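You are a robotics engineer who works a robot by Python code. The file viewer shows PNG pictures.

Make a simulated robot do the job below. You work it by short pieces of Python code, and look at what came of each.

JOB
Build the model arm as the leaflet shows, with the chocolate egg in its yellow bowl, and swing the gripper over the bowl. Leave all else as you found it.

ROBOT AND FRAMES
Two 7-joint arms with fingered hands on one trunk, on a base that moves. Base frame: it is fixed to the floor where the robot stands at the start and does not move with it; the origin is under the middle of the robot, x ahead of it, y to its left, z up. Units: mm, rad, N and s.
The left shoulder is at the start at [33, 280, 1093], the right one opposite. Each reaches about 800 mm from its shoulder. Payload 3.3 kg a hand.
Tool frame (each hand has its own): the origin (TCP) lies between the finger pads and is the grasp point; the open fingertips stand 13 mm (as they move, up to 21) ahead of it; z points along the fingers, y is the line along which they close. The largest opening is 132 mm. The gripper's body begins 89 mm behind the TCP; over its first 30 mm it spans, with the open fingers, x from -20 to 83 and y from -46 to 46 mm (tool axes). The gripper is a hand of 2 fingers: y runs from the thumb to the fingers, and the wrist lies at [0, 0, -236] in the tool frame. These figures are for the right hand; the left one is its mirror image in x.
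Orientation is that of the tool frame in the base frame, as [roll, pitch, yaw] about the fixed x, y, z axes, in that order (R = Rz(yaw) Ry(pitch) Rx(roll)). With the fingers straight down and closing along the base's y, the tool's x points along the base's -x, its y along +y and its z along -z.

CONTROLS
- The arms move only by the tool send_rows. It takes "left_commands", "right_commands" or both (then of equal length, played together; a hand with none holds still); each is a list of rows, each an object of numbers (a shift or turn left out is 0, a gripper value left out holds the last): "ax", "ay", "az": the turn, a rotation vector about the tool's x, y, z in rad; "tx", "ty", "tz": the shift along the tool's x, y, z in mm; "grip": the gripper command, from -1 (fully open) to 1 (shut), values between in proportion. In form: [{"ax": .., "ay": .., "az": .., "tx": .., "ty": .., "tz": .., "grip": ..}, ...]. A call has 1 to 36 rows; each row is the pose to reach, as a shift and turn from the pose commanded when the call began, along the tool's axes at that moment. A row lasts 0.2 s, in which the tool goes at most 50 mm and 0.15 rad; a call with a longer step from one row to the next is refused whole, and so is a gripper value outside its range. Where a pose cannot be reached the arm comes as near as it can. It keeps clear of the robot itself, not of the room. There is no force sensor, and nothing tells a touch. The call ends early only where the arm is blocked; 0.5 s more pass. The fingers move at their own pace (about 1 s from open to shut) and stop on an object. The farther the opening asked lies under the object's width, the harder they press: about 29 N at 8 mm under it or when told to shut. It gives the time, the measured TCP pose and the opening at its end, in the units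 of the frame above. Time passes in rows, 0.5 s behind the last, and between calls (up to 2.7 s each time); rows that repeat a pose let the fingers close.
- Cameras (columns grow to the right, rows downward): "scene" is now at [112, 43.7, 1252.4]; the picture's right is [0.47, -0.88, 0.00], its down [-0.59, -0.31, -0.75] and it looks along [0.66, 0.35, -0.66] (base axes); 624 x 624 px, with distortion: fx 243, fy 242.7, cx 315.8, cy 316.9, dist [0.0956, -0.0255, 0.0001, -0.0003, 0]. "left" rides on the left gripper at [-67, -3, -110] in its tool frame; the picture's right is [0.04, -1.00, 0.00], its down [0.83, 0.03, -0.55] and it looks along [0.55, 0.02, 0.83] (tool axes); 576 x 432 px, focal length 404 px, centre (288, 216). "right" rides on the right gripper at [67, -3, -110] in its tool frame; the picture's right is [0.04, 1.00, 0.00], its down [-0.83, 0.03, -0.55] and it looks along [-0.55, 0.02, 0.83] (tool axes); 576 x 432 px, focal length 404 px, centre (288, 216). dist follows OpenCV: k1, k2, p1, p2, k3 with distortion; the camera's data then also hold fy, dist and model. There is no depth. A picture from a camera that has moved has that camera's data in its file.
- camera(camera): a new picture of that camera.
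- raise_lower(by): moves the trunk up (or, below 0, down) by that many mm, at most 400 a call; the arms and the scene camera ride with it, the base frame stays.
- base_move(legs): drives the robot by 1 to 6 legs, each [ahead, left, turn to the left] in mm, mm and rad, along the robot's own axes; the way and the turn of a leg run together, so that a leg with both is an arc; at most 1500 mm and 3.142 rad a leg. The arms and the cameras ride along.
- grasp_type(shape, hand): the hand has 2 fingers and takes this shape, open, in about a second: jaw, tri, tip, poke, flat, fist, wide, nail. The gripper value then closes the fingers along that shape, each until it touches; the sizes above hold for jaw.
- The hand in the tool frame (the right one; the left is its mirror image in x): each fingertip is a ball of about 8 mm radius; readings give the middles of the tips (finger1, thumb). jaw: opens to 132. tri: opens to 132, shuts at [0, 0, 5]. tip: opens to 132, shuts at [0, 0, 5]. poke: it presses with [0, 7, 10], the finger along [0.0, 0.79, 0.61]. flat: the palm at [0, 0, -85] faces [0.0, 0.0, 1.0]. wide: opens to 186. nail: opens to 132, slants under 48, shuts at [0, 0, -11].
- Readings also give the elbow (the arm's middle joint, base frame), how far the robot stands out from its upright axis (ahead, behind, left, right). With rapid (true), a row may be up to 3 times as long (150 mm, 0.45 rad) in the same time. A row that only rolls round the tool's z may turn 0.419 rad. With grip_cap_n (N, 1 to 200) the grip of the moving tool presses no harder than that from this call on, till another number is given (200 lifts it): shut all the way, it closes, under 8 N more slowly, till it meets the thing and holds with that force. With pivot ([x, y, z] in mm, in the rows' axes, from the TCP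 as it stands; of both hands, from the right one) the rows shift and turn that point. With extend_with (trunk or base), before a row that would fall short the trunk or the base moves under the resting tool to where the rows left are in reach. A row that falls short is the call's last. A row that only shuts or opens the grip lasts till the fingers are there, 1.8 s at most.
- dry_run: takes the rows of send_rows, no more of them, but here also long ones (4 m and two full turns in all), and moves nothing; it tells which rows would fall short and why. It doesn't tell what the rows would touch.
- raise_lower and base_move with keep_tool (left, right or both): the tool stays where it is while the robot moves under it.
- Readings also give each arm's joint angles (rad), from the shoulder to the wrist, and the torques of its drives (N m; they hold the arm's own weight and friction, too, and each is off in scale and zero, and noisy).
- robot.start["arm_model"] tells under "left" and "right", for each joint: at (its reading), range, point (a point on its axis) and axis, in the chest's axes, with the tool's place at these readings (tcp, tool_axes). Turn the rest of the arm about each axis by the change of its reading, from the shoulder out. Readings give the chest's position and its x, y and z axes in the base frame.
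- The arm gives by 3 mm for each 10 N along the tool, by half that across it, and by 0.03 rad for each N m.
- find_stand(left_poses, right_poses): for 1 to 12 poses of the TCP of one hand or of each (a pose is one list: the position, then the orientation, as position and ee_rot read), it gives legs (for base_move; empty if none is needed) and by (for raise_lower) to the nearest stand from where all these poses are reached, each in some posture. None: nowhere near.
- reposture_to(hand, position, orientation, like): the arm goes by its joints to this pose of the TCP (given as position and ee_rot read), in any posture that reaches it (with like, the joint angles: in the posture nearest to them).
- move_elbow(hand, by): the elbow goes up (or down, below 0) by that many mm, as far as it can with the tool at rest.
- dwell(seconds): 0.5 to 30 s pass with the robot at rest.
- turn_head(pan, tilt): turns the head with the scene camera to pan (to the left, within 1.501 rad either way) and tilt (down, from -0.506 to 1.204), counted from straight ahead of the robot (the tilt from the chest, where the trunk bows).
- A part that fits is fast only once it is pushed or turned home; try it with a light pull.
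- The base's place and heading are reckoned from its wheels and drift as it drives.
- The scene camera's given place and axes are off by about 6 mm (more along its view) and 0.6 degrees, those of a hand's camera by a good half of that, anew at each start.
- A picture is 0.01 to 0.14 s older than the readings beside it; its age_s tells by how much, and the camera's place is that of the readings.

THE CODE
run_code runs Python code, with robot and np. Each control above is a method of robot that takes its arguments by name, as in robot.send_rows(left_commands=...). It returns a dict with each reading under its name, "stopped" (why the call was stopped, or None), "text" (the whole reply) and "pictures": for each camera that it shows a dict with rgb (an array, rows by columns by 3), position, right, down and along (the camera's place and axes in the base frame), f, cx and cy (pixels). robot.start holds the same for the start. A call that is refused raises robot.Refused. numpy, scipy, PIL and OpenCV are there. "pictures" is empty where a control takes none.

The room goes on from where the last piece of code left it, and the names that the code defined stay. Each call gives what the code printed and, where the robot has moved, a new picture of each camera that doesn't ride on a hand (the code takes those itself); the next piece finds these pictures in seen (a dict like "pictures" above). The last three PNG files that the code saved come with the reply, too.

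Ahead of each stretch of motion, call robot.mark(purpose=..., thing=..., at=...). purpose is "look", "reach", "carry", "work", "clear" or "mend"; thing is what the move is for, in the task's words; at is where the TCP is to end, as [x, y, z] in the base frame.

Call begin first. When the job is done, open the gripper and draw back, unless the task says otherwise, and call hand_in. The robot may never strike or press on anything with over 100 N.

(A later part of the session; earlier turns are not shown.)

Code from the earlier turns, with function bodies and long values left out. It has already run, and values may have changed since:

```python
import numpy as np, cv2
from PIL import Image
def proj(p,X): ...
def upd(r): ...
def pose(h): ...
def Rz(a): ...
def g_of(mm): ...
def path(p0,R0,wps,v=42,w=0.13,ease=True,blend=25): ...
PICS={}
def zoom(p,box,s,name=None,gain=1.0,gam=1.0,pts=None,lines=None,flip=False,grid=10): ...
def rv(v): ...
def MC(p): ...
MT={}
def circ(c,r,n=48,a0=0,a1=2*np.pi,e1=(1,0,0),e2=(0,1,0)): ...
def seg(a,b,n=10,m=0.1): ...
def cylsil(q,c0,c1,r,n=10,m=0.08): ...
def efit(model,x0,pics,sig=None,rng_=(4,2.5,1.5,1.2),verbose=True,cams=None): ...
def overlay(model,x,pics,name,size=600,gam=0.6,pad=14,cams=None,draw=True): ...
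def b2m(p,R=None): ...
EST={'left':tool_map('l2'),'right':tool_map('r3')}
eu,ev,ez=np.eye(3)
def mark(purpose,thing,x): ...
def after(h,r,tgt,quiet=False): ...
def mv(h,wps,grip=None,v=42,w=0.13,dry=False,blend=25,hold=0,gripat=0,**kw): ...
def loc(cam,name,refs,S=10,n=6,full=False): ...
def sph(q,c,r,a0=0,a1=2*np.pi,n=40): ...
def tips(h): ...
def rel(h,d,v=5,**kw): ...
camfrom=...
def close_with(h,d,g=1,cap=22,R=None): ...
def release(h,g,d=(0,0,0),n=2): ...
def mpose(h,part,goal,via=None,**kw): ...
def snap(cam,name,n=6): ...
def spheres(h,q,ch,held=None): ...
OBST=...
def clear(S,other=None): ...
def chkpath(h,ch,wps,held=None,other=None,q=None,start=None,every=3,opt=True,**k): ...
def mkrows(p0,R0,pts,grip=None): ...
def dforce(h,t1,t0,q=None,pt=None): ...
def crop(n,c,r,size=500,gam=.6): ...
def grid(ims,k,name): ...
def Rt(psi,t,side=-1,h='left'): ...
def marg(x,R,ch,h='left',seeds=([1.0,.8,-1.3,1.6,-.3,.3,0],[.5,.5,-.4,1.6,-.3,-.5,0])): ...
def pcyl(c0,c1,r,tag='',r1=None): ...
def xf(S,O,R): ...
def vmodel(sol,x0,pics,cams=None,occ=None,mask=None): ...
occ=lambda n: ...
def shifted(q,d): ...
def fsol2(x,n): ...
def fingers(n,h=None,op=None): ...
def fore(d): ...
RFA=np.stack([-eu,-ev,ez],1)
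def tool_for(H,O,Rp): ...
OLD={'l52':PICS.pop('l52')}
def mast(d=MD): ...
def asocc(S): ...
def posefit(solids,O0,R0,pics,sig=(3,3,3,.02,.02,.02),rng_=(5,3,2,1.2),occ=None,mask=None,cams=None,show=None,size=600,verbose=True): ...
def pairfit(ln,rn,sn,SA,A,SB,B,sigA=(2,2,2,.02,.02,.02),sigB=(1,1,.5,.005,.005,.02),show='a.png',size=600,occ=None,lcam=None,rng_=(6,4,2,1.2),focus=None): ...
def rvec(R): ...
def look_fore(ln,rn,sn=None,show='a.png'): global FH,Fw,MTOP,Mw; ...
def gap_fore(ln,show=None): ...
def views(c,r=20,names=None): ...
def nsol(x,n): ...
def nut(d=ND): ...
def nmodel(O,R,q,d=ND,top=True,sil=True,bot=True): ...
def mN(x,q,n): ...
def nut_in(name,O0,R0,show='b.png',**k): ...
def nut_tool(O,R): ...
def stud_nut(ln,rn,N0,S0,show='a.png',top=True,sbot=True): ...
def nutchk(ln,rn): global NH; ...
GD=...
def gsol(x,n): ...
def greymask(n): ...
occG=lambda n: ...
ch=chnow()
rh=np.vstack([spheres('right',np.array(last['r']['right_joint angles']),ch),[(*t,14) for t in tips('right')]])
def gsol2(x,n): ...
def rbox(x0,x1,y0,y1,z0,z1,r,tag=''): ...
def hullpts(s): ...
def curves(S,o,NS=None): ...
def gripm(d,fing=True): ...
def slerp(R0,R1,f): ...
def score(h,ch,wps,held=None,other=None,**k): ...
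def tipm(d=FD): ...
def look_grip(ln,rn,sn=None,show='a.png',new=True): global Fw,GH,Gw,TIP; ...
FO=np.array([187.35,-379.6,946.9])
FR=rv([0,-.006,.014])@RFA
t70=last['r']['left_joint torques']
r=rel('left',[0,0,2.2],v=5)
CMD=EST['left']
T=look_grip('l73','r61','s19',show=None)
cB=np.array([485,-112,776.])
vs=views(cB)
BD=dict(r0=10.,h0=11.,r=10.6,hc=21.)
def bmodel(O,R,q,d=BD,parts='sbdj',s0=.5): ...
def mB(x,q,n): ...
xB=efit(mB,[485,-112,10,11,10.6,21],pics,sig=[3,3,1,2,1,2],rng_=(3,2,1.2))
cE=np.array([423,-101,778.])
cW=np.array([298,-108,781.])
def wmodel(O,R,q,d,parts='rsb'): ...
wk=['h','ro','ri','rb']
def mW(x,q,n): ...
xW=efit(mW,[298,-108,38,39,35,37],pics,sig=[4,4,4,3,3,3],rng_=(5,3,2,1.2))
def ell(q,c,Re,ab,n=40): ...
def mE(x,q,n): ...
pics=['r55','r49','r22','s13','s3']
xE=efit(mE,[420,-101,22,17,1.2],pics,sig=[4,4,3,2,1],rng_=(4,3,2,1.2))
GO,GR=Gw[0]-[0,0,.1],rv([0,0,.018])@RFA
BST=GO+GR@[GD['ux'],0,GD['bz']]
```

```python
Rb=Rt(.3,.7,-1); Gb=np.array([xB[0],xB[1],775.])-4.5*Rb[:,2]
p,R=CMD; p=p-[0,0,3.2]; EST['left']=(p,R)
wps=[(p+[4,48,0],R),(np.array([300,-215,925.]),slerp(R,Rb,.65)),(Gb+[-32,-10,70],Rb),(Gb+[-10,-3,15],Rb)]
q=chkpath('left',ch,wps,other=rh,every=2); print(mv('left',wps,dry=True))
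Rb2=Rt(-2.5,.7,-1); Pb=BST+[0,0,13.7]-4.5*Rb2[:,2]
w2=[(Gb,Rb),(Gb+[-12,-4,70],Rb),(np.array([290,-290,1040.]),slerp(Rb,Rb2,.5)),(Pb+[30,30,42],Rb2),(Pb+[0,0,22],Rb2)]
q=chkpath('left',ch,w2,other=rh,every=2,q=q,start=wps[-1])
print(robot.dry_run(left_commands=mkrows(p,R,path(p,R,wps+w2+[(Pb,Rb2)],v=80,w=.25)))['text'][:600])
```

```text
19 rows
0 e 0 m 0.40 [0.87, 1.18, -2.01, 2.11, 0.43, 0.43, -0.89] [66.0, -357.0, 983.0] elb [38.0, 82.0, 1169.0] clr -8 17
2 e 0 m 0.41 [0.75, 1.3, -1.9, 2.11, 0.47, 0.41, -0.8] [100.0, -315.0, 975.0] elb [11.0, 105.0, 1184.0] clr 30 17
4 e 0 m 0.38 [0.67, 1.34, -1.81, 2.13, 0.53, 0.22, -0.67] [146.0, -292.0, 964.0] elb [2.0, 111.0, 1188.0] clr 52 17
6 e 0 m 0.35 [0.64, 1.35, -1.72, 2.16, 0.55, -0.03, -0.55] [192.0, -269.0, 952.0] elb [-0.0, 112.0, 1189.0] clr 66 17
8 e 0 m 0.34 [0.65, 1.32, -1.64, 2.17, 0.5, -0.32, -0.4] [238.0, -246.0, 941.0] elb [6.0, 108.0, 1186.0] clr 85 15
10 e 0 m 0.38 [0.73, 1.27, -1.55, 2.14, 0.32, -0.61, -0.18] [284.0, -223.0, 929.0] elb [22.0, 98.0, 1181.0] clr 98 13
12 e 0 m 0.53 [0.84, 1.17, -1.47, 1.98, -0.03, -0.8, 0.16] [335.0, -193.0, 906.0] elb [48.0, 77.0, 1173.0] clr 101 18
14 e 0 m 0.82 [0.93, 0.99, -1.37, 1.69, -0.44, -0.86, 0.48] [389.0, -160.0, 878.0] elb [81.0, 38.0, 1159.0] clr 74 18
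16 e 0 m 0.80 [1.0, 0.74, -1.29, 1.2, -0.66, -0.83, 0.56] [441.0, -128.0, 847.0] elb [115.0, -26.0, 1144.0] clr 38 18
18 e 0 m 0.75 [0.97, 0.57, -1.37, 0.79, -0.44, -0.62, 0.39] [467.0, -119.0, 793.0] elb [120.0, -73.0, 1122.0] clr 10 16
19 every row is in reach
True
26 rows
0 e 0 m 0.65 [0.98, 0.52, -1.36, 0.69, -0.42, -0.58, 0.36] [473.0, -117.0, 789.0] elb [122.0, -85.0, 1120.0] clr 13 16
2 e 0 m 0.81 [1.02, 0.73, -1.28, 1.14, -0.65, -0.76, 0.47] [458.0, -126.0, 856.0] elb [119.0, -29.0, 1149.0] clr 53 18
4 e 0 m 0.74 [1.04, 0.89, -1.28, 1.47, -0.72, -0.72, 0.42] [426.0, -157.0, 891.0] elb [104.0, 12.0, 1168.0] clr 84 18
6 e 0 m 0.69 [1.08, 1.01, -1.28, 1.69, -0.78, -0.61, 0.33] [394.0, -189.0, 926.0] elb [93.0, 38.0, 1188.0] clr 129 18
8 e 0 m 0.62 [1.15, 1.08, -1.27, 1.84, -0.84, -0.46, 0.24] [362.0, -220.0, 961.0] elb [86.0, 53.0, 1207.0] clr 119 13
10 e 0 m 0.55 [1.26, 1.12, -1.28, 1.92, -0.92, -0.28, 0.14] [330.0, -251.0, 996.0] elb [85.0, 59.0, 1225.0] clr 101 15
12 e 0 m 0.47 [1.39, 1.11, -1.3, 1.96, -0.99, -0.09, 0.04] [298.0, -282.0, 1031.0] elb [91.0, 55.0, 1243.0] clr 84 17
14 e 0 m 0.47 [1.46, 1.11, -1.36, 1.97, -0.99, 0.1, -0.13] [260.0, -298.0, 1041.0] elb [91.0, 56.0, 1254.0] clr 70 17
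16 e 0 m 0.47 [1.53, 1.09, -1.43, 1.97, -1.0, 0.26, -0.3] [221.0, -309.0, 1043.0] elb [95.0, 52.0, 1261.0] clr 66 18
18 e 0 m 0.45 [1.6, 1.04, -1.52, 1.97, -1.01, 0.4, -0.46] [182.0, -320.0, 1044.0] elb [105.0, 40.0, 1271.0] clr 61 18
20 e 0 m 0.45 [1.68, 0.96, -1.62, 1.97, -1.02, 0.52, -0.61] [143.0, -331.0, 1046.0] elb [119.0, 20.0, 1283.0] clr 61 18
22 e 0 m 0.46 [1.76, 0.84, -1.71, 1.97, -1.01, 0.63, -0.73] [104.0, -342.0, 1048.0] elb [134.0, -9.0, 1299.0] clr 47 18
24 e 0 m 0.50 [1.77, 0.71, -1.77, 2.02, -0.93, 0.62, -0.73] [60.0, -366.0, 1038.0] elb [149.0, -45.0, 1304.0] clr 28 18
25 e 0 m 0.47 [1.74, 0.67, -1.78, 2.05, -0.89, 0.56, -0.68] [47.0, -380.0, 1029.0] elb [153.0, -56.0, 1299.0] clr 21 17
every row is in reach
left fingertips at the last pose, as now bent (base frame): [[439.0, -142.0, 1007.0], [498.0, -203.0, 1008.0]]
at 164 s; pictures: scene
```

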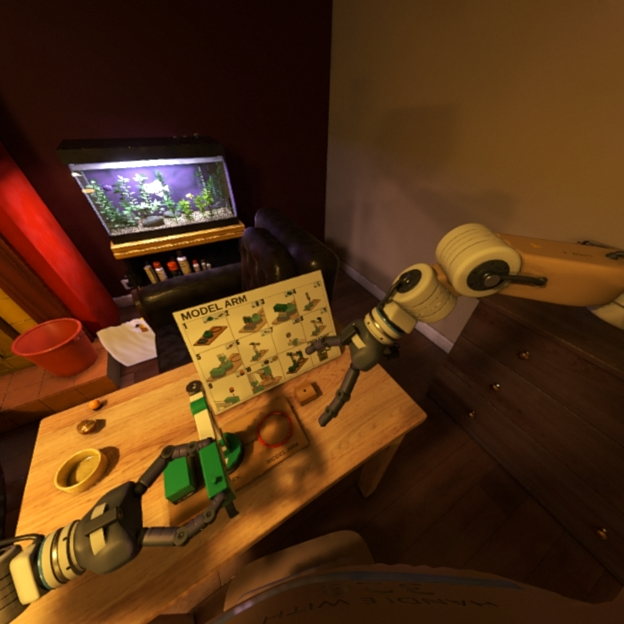

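```python
EST['left']=CMD
mark('clear','gripper (of the model arm)',p+[4,48,0])
r=release('left',g_of(90),d=(0,0,-3.2)); EST['left']=(p,R)
wps[-1]=(Gb+[-6,-3,17],Rb); wps[-2]=(Gb+[-28,-10,72],Rb)
mark('reach','beacon',Gb)
r=mv('left',wps,grip=g_of(44),gripat=.9)
loc('left','l74',['l10','l11','l14','s3','s13','r55']); loc('right','r62',['r56','r55','r45']); loc('scene','s20',['s13','s14'])
Image.fromarray(np.hstack([PICS['l74']['rgb'],PICS['r62']['rgb']])).save('a.png')
```

```text
left t 164.9 stop None at [  62.6 -378.1  985.3] err [-1.1  0.8 -1.3] [-11.0, 5.0, 7.0] open 82.5 tips [[0.1, 49.7, 4.6], [0.6, -53.0, 5.5]] 
   q [0.906, 1.098, -2.073, 2.124, 0.496, 0.346, -0.895] tq [6.25, 3.03, 3.66, 3.53, 1.03, 0.56, -0.07] elb [  49.6   67.7 1158.9]
left t 169.9 stop None at [ 468.4 -114.6  790.7] err [-2.2  4.  -4.7] [-9.0, -1.0, 8.0] open 43.9 tips [[-0.4, 28.7, 4.6], [0.3, -30.4, 4.2]] 
   q [1.077, 0.557, -1.653, 0.778, -0.473, -0.527, 0.649] tq [15.07, 2.54, 3.89, 0.0, 0.74, -0.14, -0.06] elb [ 127.8  -75.9 1139.7]
l74 he [ -66.3   -3.5 -109.6] [-0.0003, -0.002, 0.0023]
Traceback (most recent call last):
  File "code171", line 7, in <module>
    loc('left','l74',['l10','l11','l14','s3','s13','r55']); loc('right','r62',['r56','r55','r45']); loc('scene','s20',['s13','s14'])
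    ~~~^^^^^^^^^^^^^^^^^^^^^^^^^^^^^^^^^^^^^^^^^^^^^^^^^^^
  File "code31", line 42, in loc
    ba(free=[name],verbose=(rep==1))
    ~~^^^^^^^^^^^^^^^^^^^^^^^^^^^^^^
  File "code29", line 32, in ba
    x=np.concatenate([v for k,v in blocks]).astype(float)
      ~~~~~~~~~~~~~~^^^^^^^^^^^^^^^^^^^^^^^
ValueError: need at least one array to concatenate
at 170 s; pictures: scene
```

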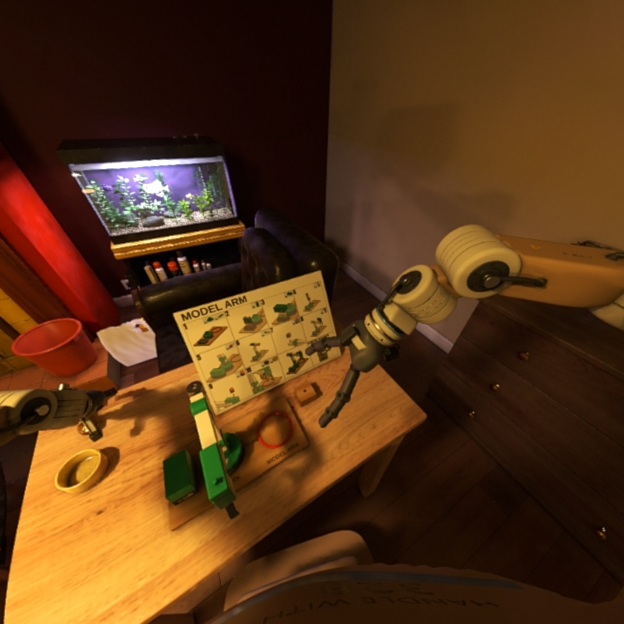

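```python
OLD['l74']=PICS.pop('l74')
for k in [k for k in MT if 'l74' in k[:2]]: MT.pop(k)
loc('right','r62',['r56','r55','r45']); loc('scene','s20',['s13','s14'])
p,R=b2m(*pose('left')); lc=camfrom('left',p,R,OLD['l74']['rgb'])
def mB2(x,q,n): return bmodel(np.array([x[0],x[1],761.3])+(x[6:9] if n=='l74' else 0),np.eye(3),q,dict(r0=x[2],h0=x[3],r=x[4],hc=x[5]),'sbdjc' if n[0] in 'rl' else 'bdj')
zoom(lc,(0,0,576,432),2,'a.png',gam=.6,lines=[proj(lc,L) for L in mB2(np.r_[xB,0,0,0],lc,'l74')]+[proj(lc,L) for L in mE(xE,lc,'')])
grid([crop('r62',np.array([450,-110,800.]),70,600),crop('s20',np.array([420,-110,800.]),90,600)],2,'b.png')
```

```text
r62 he [  66.1   -2.3 -111.6] [0.0011, 0.0012, 0.0018]
('n', 'r62') [-0.1  0.9 -2.4  0.9 -1.6  0.7] +- [0.1 0.  0.  0.1 0.1 0.1]
r62-r56T 284/290; r62-r56P 13/14; r62-r56L 51/53; r62-r55T 229/249; r62-r55P 8/11; r62-r55L 53/55; r62-r45T 135/143; r62-r45P 4/5; r62-r45L 31/34
tool [  91.7 -583.9 1036. ] vs est [-0.5  0.3  0.2] [-0.5 -0.4 -0.1]
('n', 's20') [ 0.2 -0.2 -1.9  0.2  0.1 -0.1] +- [0.2 0.1 0.1 0.1 0.3 0.1]
s20-s13T 532/533; s20-s13P 52/59; s20-s13L 382/382; s20-s14T 460/481; s20-s14P 44/44; s20-s14L 362/372
at 170 s; pictures: a.png, b.png
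```

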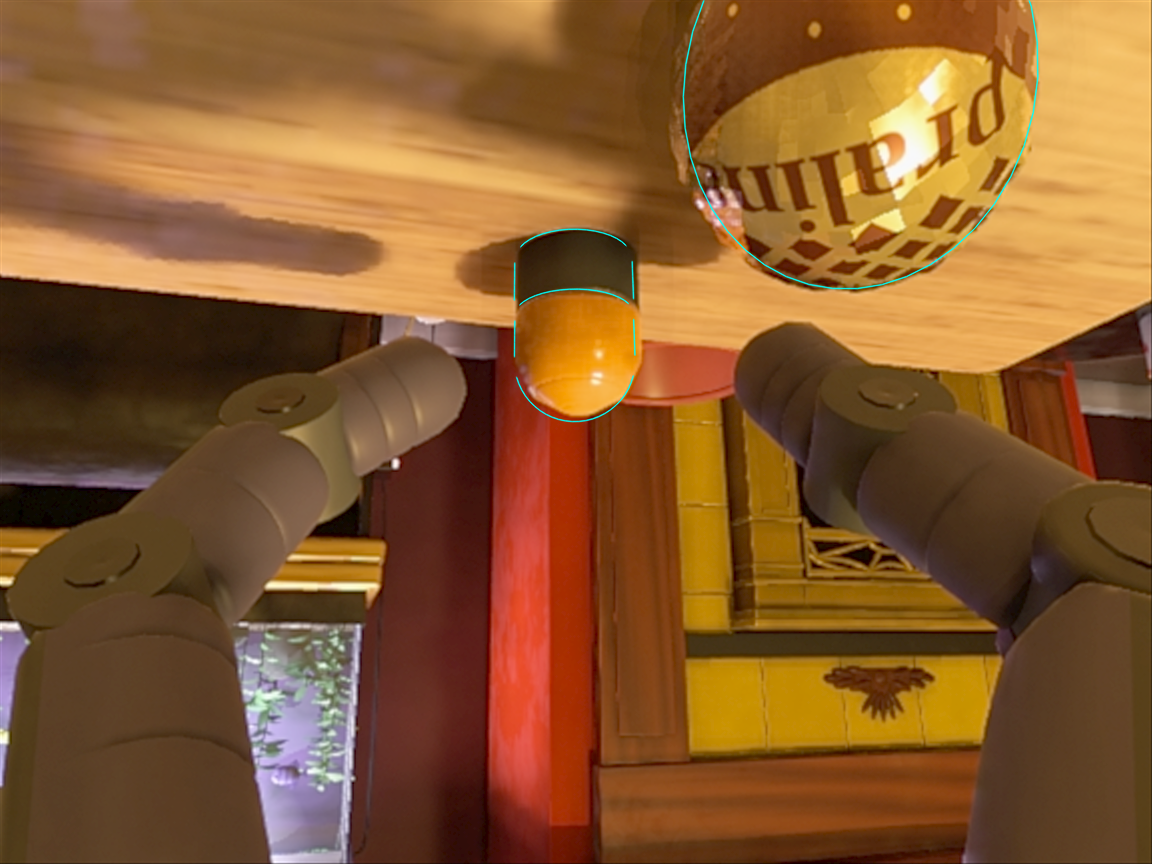

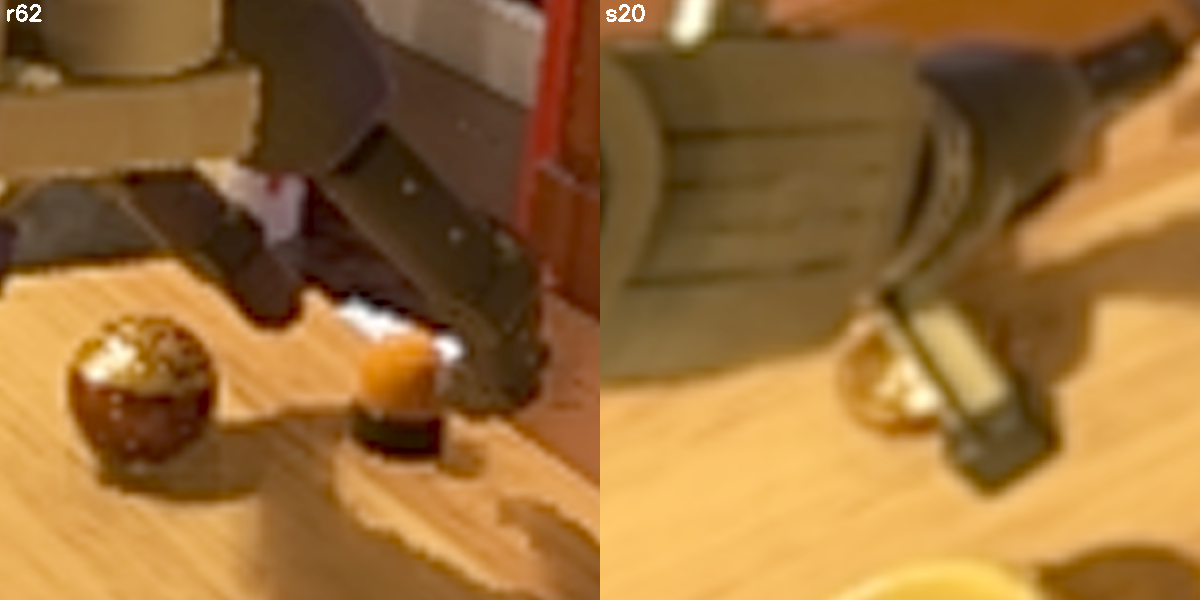

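```python
a=zoom(lc,(245,105,335,220),8,gam=.6,flip=True)
q=MC('r62'); EST['left']=(p,R); tp_=tips('left'); cc=proj(q,np.array([470,-112,785.]))
b=zoom(q,(cc[0]-30,cc[1]-30,cc[0]+30,cc[1]+30),15,gam=.5,flip=True,lines=[proj(q,sph(q,t,8.3)) for t in tp_])
Image.fromarray(np.hstack([a,cv2.resize(b,(920,920))])).save('a.png'); print(tp_)
```

```text
[array([ 479.6, -141.2,  787.2]), array([462. , -84.8, 787.4])]
at 170 s; pictures: a.png
```

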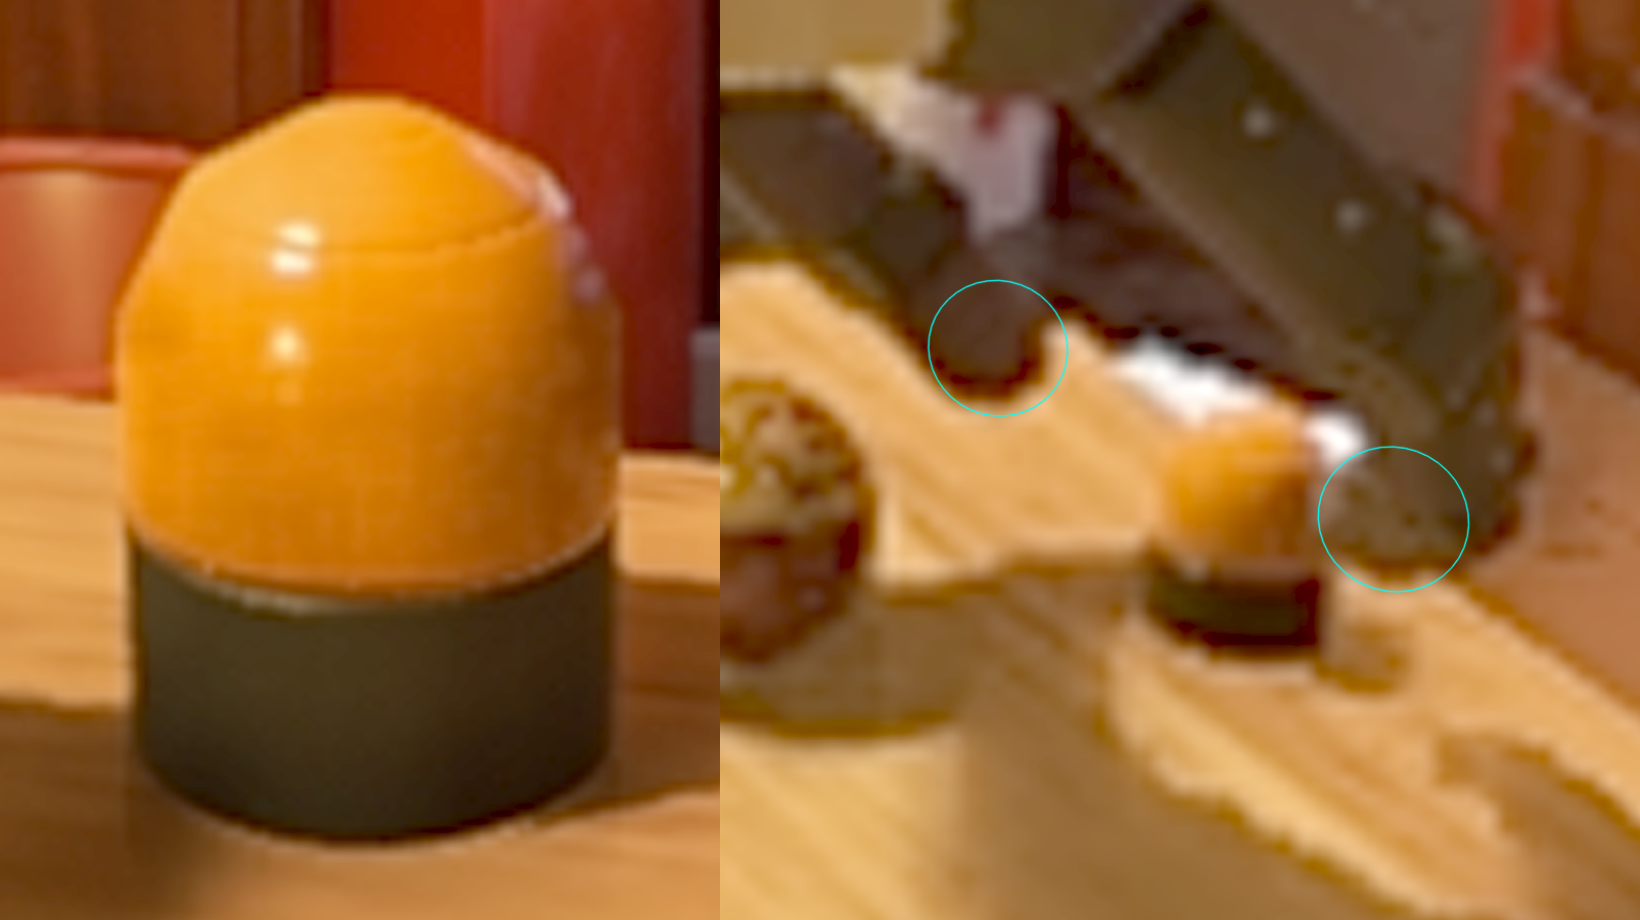

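```python
BD=dict(r=10.5,h0=11.,h1=20.,r2=8.2,h2=25.5,r3=2.8,h3=29.5)
def conesil(q,O,ax,r0,z0,r1,z1,n=5):
    o=q['position']-O; hz=o@ax; d=o-ax*hz; D=np.linalg.norm(d); d/=D; t=np.cross(ax,d); k=(r1-r0)/(z1-z0); ca=np.clip((r0+k*(hz-z0))/D,-.95,.95); sa=np.sqrt(1-ca*ca)
    return [seg(O+ax*z0+r0*(ca*d+s*sa*t),O+ax*z1+r1*(ca*d+s*sa*t),n,.12) for s in (1,-1)]
def bmodel(O,R,q,d=BD,parts='sbjcd'):
    T=lambda L:O+np.array(L)@R.T; ax=R[:,2]; o=R.T@(q['position']-O); a=np.arctan2(o[1],o[0]); out=[]
    if 's' in parts: out+=cylsil(q,O+ax*.7,O+ax*d['h0'],d['r'],n=8)
    if 'S' in parts: out+=cylsil(q,O+ax*.7,O+ax*4,d['r'],n=4)
    if 'c' in parts: out+=cylsil(q,O+ax*d['h0'],O+ax*d['h1'],d['r'],n=6)
    if 'b' in parts: out.append(T(circ([0,0,.2],d['r']-.2,20,a-1.15,a+1.15)))
    if 'j' in parts: out.append(T(circ([0,0,d['h0']],d['r']-.1,20,a-1.15,a+1.15)))
    if 'd' in parts:
        out+=conesil(q,O,ax,d['r'],d['h1'],d['r2'],d['h2'])+conesil(q,O,ax,d['r2'],d['h2'],d['r3'],d['h3']); out.append(T(circ([0,0,d['h3']],d['r3'],5,a+np.pi-.7,a+np.pi+.7)))
    return out
bk=list(BD); tp_=tips('left'); cams={n:MC(n) for n in ['r62','r55','r45','s13','s3','l14']}; cams['l74']=lc
def mJ(x,q,n):
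    dt=x[2:5]; d=dict(zip(bk,x[5:12])); O=np.array([x[0],x[1],761.3]); e=x[12:17]; sh=-dt if n=='l74' else 0
    out=bmodel(O+sh,np.eye(3),q,d,{'l74':'sbjcd','r62':'sbj','r55':'sbjc','r45':'sbjcd'}.get(n,'bj'))
    if n!='l14': out.append(ell(q,np.array([e[0],e[1],761.3+e[3]])+sh,Rz(e[4]),[e[2],e[3],e[3]]))
    if n=='r62': out+=[sph(q,t+dt,x[17],-2.9,-.2,10) for t in tp_]
    return out
x=efit(mJ,np.r_[xB[:2],0,0,1,[BD[k] for k in bk],xE,7.8],list(cams),sig=[2,2,2,2,2]+[.5,1,1,1,1,1,1]+[2,2,2,1,.3,.3],cams=cams,rng_=(5,3,2,1.2)); xJ=x
overlay(mJ,x,['l74','r62'],'a.png',cams=cams,size=750)
```

```text
fit [479.628, -114.269, -1.158, -0.569, 0.774, 10.696, 11.099, 19.787, 8.092, 25.457, 2.976, 28.545, 414.541, -104.227, 22.221, 16.583, 0.683, 7.701] sd [0.1, 0.11, 0.21, 0.14, 0.13, 0.03, 0.06, 0.24, 0.16, 0.18, 0.42, 0.19, 0.12, 0.11, 0.25, 0.04, 0.01, 0.17] rms 0.59
at 170 s; pictures: a.png
```

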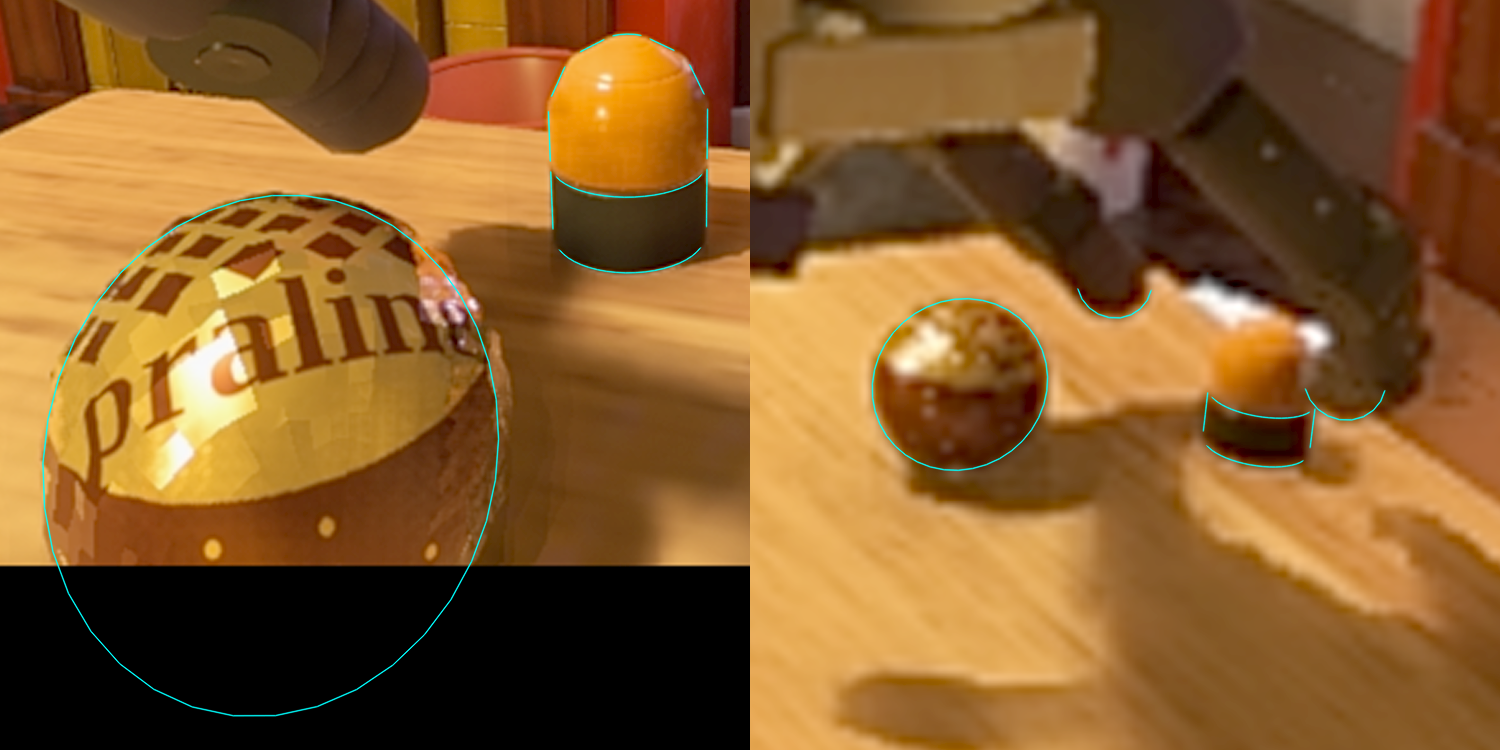

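```python
BD.update(zip(bk,xJ[5:12])); BO=np.array([xJ[0],xJ[1],761.3]); xE=xJ[12:17]
p,R=b2m(*pose('left')); p=p+xJ[2:5]; EST['left']=(p,R)
Gb=BO+[0,0,13.6]-4.5*Rb[:,2]+.3*Rb[:,1]; d=Gb-p; print(d)
rows=mkrows(p,R,[(p+d*[.75,.75,.5],Rb),(Gb,Rb)]); rows[0]['grip']=g_of(40); rows[1]['grip']=g_of(34)
r=upd(robot.send_rows(left_commands=rows)); after('left',r,(Gb,Rb))
def beac_in(name,O0,R0,parts='sbjcd',show='a.png',sig=(2,2,2,.01,.01)):
    if name not in OLD: snap('left',name); OLD[name]=PICS.pop(name)
    cams={name:camfrom('left',np.zeros(3),np.eye(3),OLD[name]['rgb'])}
    m=lambda x,q,n: bmodel(x[:3],R0@rv([x[3],x[4],0]),q,BD,parts)
    x=efit(m,np.r_[O0,0,0],[name],sig=sig,cams=cams,rng_=(6,4,2,1.2)); overlay(m,x,[name],show,cams=cams,pad=45)
    return x[:3],R0@rv([x[3],x[4],0])
p,R=EST['left']; BH=beac_in('l75',R.T@(BO-p),R.T); print('beacon by hand - map',p+R@BH[0]-BO, 'tips mid',BH[1].T@(np.mean(r['left_fingertips'],0)-BH[0]))
```

```text
[  9.7  -0.2 -13.1]
left t 171.4 stop None at [ 477.2 -116.3  782. ] err [ 0.3 -0.9  3.7] [3.0, 2.0, -3.0] open 34.0 tips [[0.6, 24.9, 5.2], [0.8, -24.9, 4.8]] 
   q [1.059, 0.457, -1.656, 0.576, -0.442, -0.438, 0.59] tq [15.43, 2.49, 2.86, -0.35, 0.75, -0.19, 0.02] elb [ 129.8 -105.  1129.9]
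l75 he [ -68.1   -4.3 -110.5] [-0.0006, -0.0018, -0.0012]
fit [-9.286, -1.249, 17.584, -0.009, -0.007] sd [0.1, 0.04, 0.14, 0.0, 0.01] rms 0.71
beacon by hand - map [ 1.   1.3 -2.4] tips mid [ 0.  -1.5 16. ]
at 171 s; pictures: scene, a.png
```

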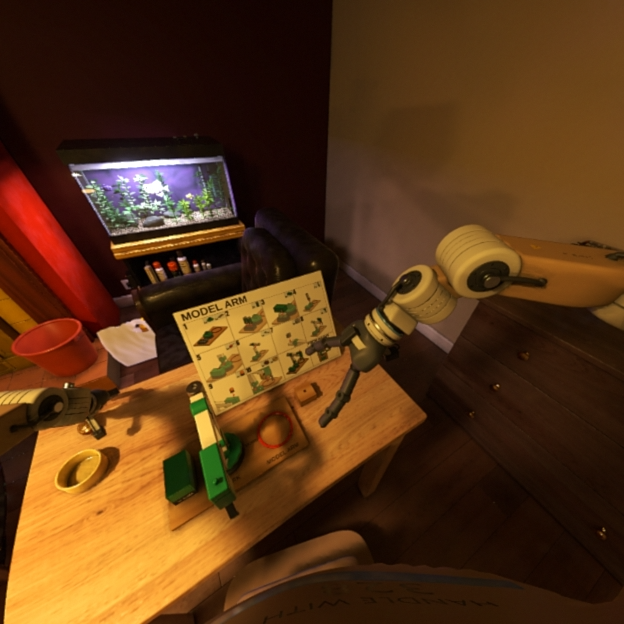

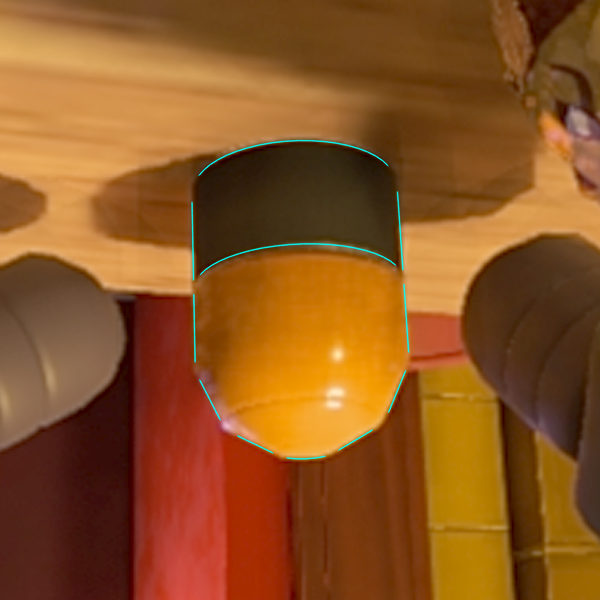

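```python
r=close_with('left',[-.1,1.4,-2.8],g=1,cap=14)
BH=beac_in('l76',BH[0]-R.T@np.array([-.1,1.4,-2.8]),BH[1],parts='Sbjd'); print('tips',[np.round(BH[1].T@(np.array(t)-BH[0]),1).tolist() for t in r['left_fingertips']],(R@BH[1][:,2]).round(3).tolist())
Gw=posefit(gripm(GD)[2:],GO,GR,['r62','s20'],sig=(1,1,1,.003,.01,.01),rng_=(3,2,1.2),show='b.png',occ=lambda n:xf(tipm()[1:4],FO,FR)); BST=Gw[0]+Gw[1]@[GD['ux'],0,GD['bz']]; print(BST)
```

```text
left t 173.0 stop None at [ 477.7 -113.6  777.8] err [0.8 0.4 2.3] [1.0, 5.0, -2.0] open 18.4 tips [[0.0, 16.2, 4.6], [-0.4, -16.2, 4.4]] 
   q [1.052, 0.44, -1.656, 0.532, -0.431, -0.412, 0.578] tq [14.91, 2.12, 2.86, -0.69, 0.86, -0.2, -0.02] elb [ 126.3 -107.1 1128. ]
l76 he [ -65.8   -1.5 -109.8] [-0.001, 0.0004, -0.0015]
fit [-9.047, 0.471, 13.617, 0.008, 0.001] sd [0.11, 0.05, 0.14, 0.0, 0.01] rms 0.73
tips [[5.8, -14.7, 12.7], [-4.2, 16.1, 12.7]] [-0.006, 0.001, 1.0]
fit [88.596, -380.635, 970.359, 0.003, -0.001, 0.012] sd [0.04, 0.14, 0.05, 0.0, 0.0, 0.0] rms 0.81
[  43.8 -382.   989.6]
at 173 s; pictures: scene, a.png, b.png
```

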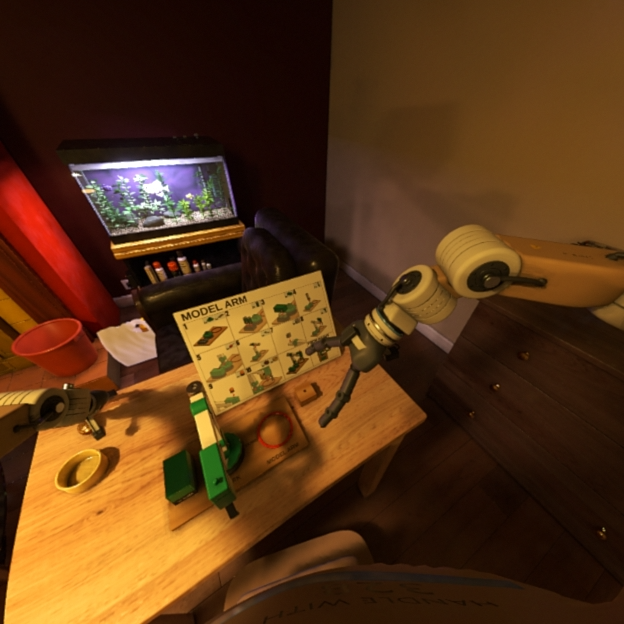

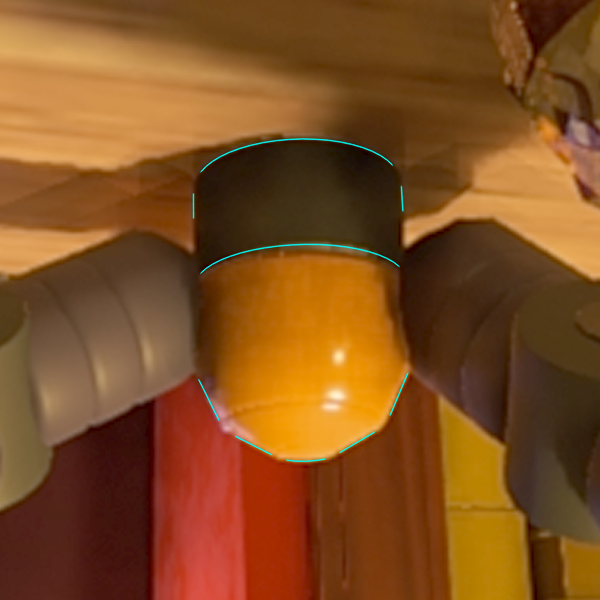

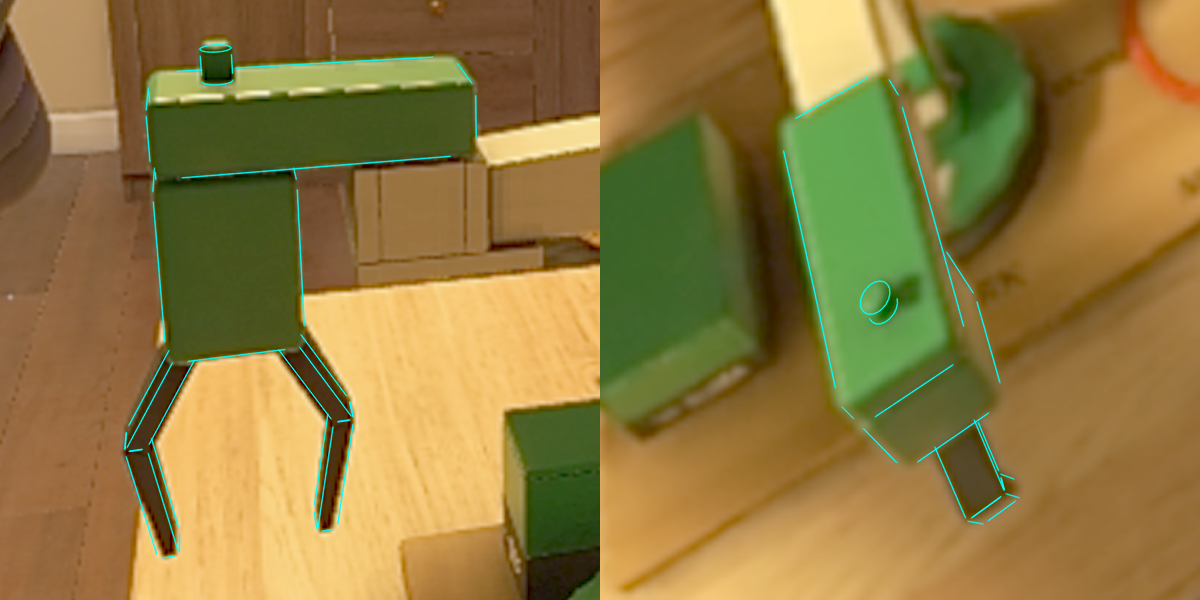

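```python
p,R=EST['left']; Rb2=Rz(-2.8)@R
def beac_tool(O,R): return np.array(O,float)-R@BH[0],R
hov=beac_tool(BST+[0,0,22],Rb2)
w2=[(p+[-8,-4,65],R),(np.array([290,-290,1040.]),Rz(-1.4)@R),(hov[0]+[30,30,20],Rb2),hov]
print(score('left',ch,w2,[(*(BH[0]+BH[1][:,2]*14),16)],rh,w=.14))
if mv('left',w2,dry=True,w=.14):
    mark('carry','beacon',beac_tool(BST,Rb2)[0])
    r=mv('left',w2,w=.14)
    loc('right','r63',['r62','r56','r45']); loc('scene','s21',['s20','s13'])
    BH=beac_in('l77',*BH,parts='Sbjd',sig=(2,2,2,.03,.03),show='b.png')
    Image.fromarray(np.hstack([OLD['l77']['rgb'],PICS['r63']['rgb']])).save('a.png')
```

```text
(24, np.float64(0.47), np.float64(1.13), 40, 11)
24 every row is in reach
left t 179.0 stop None at [  45.8 -383.7 1030.8] err [ 0.2 -2.4  2.9] [-1.0, 5.0, -0.0] open 18.4 tips [[0.0, 16.2, 4.6], [-0.4, -16.2, 4.4]] 
   q [1.655, 0.66, -1.653, 2.042, -0.984, 0.531, -0.684] tq [12.85, 0.07, 6.3, 0.13, 0.72, 0.37, 0.0] elb [ 154.9  -57.  1281.7]
r63 he [  65.7   -2.9 -111.3] [0.0011, 0.0008, 0.0019]
('n', 'r63') [-0.   1.  -2.3  1.  -1.5  0.9] +- [0.1 0.  0.  0.1 0.1 0.1]
r63-r62T 260/287; r63-r62P 11/13; r63-r62L 51/52; r63-r56T 293/309; r63-r56P 15/23; r63-r56L 49/52; r63-r45T 159/171; r63-r45P 11/15; r63-r45L 30/32
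tool [  91.7 -584.3 1035.9] vs est [ 0.  -0.5 -0.1] [ 0.4 -0.   0.1]
('n', 's21') [ 0.2  0.1 -1.8  0.   0.3 -0.1] +- [0.2 0.1 0.1 0.1 0.3 0.1]
s21-s20T 443/445; s21-s20P 18/18; s21-s20L 338/339; s21-s13T 361/363; s21-s13P 17/25; s21-s13L 333/336
l77 he [ -66.9   -2.5 -111.1] [0.0019, 0.0015, 0.0007]
fit [-9.112, 0.193, 13.998, 0.003, 0.049] sd [0.12, 0.05, 0.16, 0.0, 0.01] rms 0.59
at 179 s; pictures: scene, b.png, a.png
```

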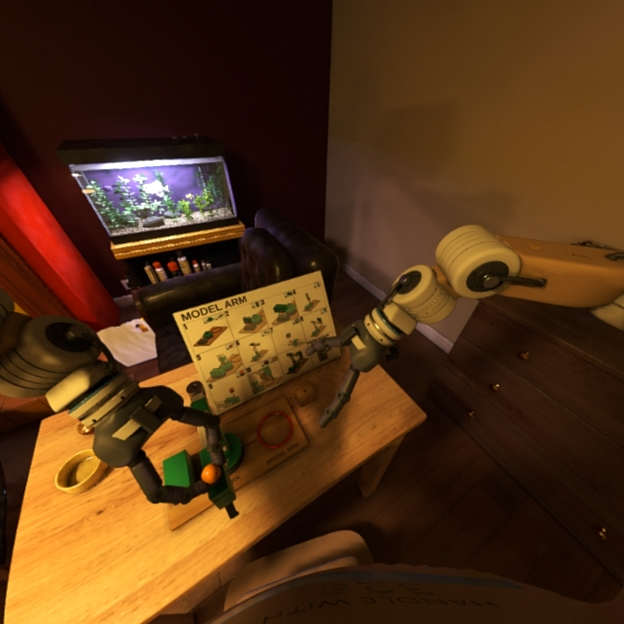

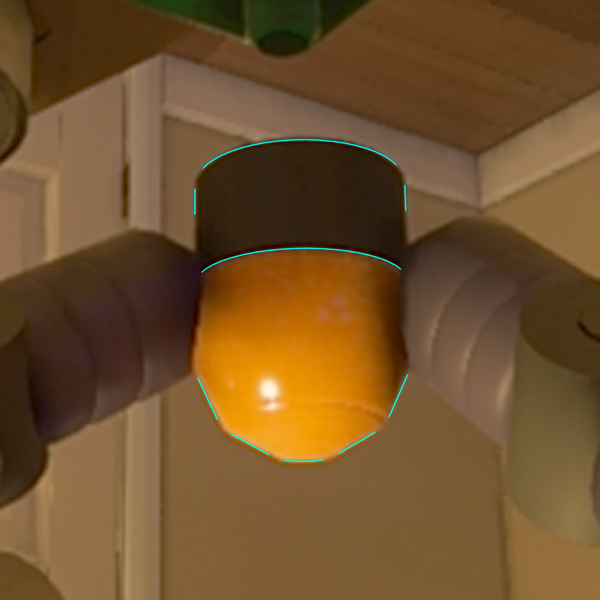

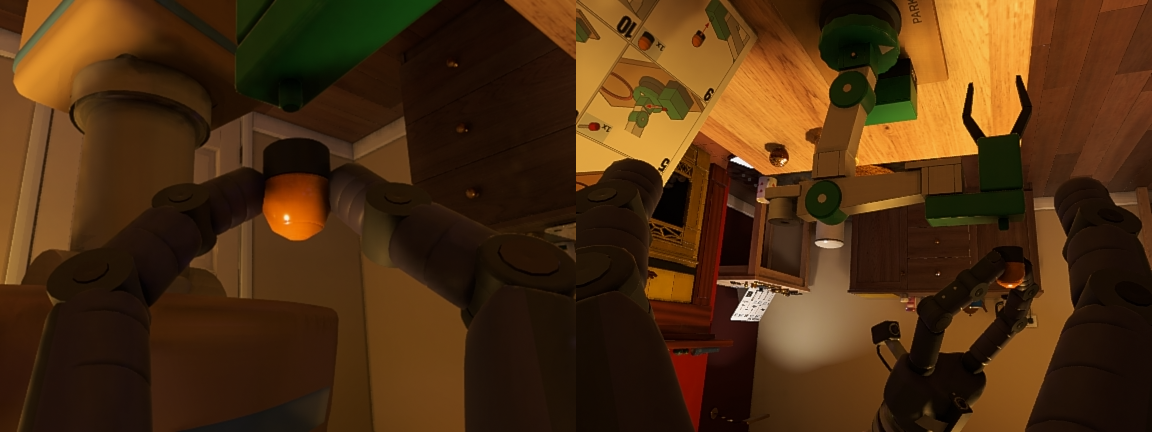

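```python
SD=dict(r=3.5,h1=7.6,r2=2.5,h2=9.5)
def smodel(S,q,d=SD,hmax=None):
    o=q['position']-S; a=np.arctan2(o[1],o[0]); out=cylsil(q,S+[0,0,.5],S+[0,0,min(d['h1'],hmax or 99)],d['r'],n=8)
    if hmax is None: out+=conesil(q,S,ez,d['r'],d['h1'],d['r2'],d['h2'],n=3)+[circ(S+[0,0,d['h2']],d['r2'],8,a+np.pi-1.1,a+np.pi+1.1)]
    return out
def look_beac(ln,rn,sn=None,hmax=None,show='a.png',shape=False,partsR='Sbj'):
    global Bw,BST
    p,R=EST['left']; R=b2m(*pose('left'))[1]; cams={ln:camfrom('left',p,R,OLD[ln]['rgb']),rn:MC(rn)}
    if sn: cams[sn]=MC(sn)
    B0=p+R@BH[0]; ax0=R@BH[1][:,2]; brid=gripm(GD)[2:4]
    def Sg(x,n): return xf(brid,Gw[0]+x[5:8]-BST+(x[8:11] if n==ln else 0),Gw[1])
    x=np.r_[B0,-ax0[1]*.5,ax0[0]*.5,BST,0,0,0,[SD[k] for k in SD]]; sig=[3,3,3,.03,.03,.3,.5,.2,3,3,3]+[.3 if shape else .01]*4
    for rep,rg in enumerate([(9,6,3,2),(3,2,1.2)]):
        vm=vmodel(Sg,x,list(cams),cams=cams,occ=lambda n:[pcyl(x[:3],x[:3]+[0,0,28],11.5),pcyl(BST,BST+[0,0,10],4.2)])
        def m(x,q,n):
            dl=x[8:11] if n==ln else 0; out=bmodel(x[:3]+dl,rv([x[3],x[4],0]),q,BD,'Sbjd' if n==ln else partsR if n==rn else 'd')
            if n!=sn and (hmax is None or hmax>2): out+=smodel(x[5:8]+dl,q,dict(zip(SD,x[11:])),hmax)
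            return out+vm(x,q,n)
        x=efit(m,x,list(cams),sig=sig,cams=cams,rng_=rg,verbose=False)
    ims=[]
    for n,q in cams.items():
        f=BST+[0,0,(x[2]-BST[2]+25)/2]; cc=proj(q,f); h=34*q['f']/((f-q['position'])@q['along']); ims.append(cv2.resize(zoom(q,(cc[0]-h,cc[1]-h,cc[0]+h,cc[1]+h),520/(2*h),gam=.42,lines=[proj(q,L) for L in m(x,q,n)],flip=n[0]!='s'),(520,520)))
    grid(ims,len(ims),show)
    if shape: SD.update(zip(SD,x[11:])); print(SD)
    Bw=(x[:3].copy(),rv([x[3],x[4],0])); print('beacon-stud',np.round(x[:3]-x[5:8],2).tolist(),'tilt',x[3:5].round(3).tolist(),'stud',x[5:8],'dl',x[8:11])
    return (p-x[8:11],R),x[5:8].copy()
EST['left']=(b2m(*pose('left'))[0]+[-1,0,0],EST['left'][1])
T,S1=look_beac('l77','r63','s21',shape=True)
```

```text
{'r': np.float64(3.9358331524456083), 'h1': np.float64(6.582790788246073), 'r2': np.float64(2.8484635752294234), 'h2': np.float64(8.658779863254068)}
beacon-stud [-0.89, -2.43, 23.72] tilt [0.006, -0.026] stud [  43.9 -382.   989.5] dl [-0.2 -0.5  1.1]
at 179 s; pictures: a.png
```

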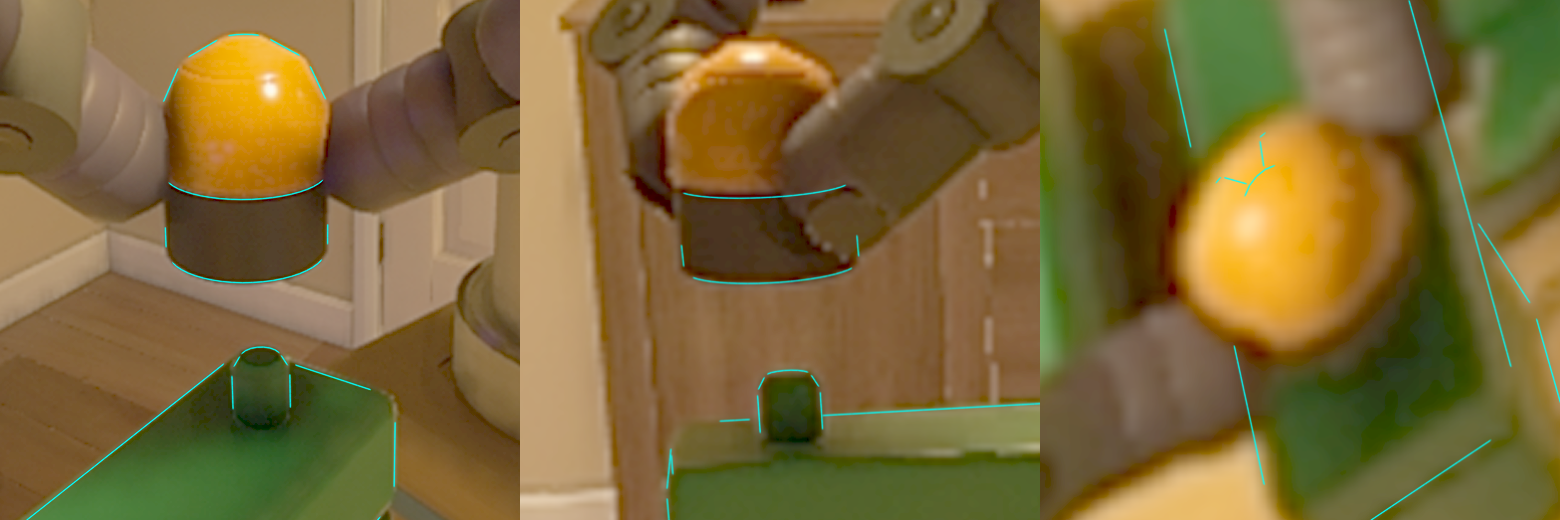

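```python
EST['left']=T; BST=S1
r=mpose('left',(Bw[0],rv([.003,-.016,0])),(BST+[0,0,11.5],np.eye(3)),v=6)
loc('right','r64',['r63','r62','r56'])
BH=beac_in('l78',*BH,parts='Sbjd',sig=(2,2,2,.03,.03),show='b.png')
T,S1=look_beac('l78','r64')
```

```text
left t 180.3 stop None at [  49.4 -379.8 1019.6] err [3.2 1.  2.1] [-2.0, -2.0, 1.0] open 18.4 tips [[0.0, 16.2, 4.6], [-0.4, -16.2, 4.4]] 
   q [1.625, 0.665, -1.674, 2.012, -0.979, 0.529, -0.733] tq [13.0, -0.76, 5.77, -0.12, 0.67, 0.44, -0.06] elb [ 154.8  -53.8 1277.4]
r64 he [  66.7   -2.8 -109.6] [0.0004, 0.0018, 0.0005]
('n', 'r64') [ 0.1  0.7 -0.4  2.1 -0.3  0.8] +- [0.  0.  0.  0.1 0.1 0.1]
r64-r63T 317/342; r64-r63P 30/30; r64-r63L 52/53; r64-r62T 277/290; r64-r62P 11/12; r64-r62L 53/54; r64-r56T 315/326; r64-r56P 14/21; r64-r56L 50/52
tool [  91.5 -584.1 1036.1] vs est [-0.2  0.3  0.2] [-0.3 -0.3  0.1]
l78 he [ -66.7   -2.2 -109.5] [-0.0025, -0.0001, -0.0007]
fit [-9.079, 0.178, 14.062, -0.0, 0.002] sd [0.12, 0.05, 0.16, 0.0, 0.01] rms 0.59
beacon-stud [1.59, 0.62, 11.57] tilt [-0.001, -0.01] stud [  43.9 -382.1  989.4] dl [-1.7 -0.7 -0. ]
at 180 s; pictures: scene, b.png, a.png
```

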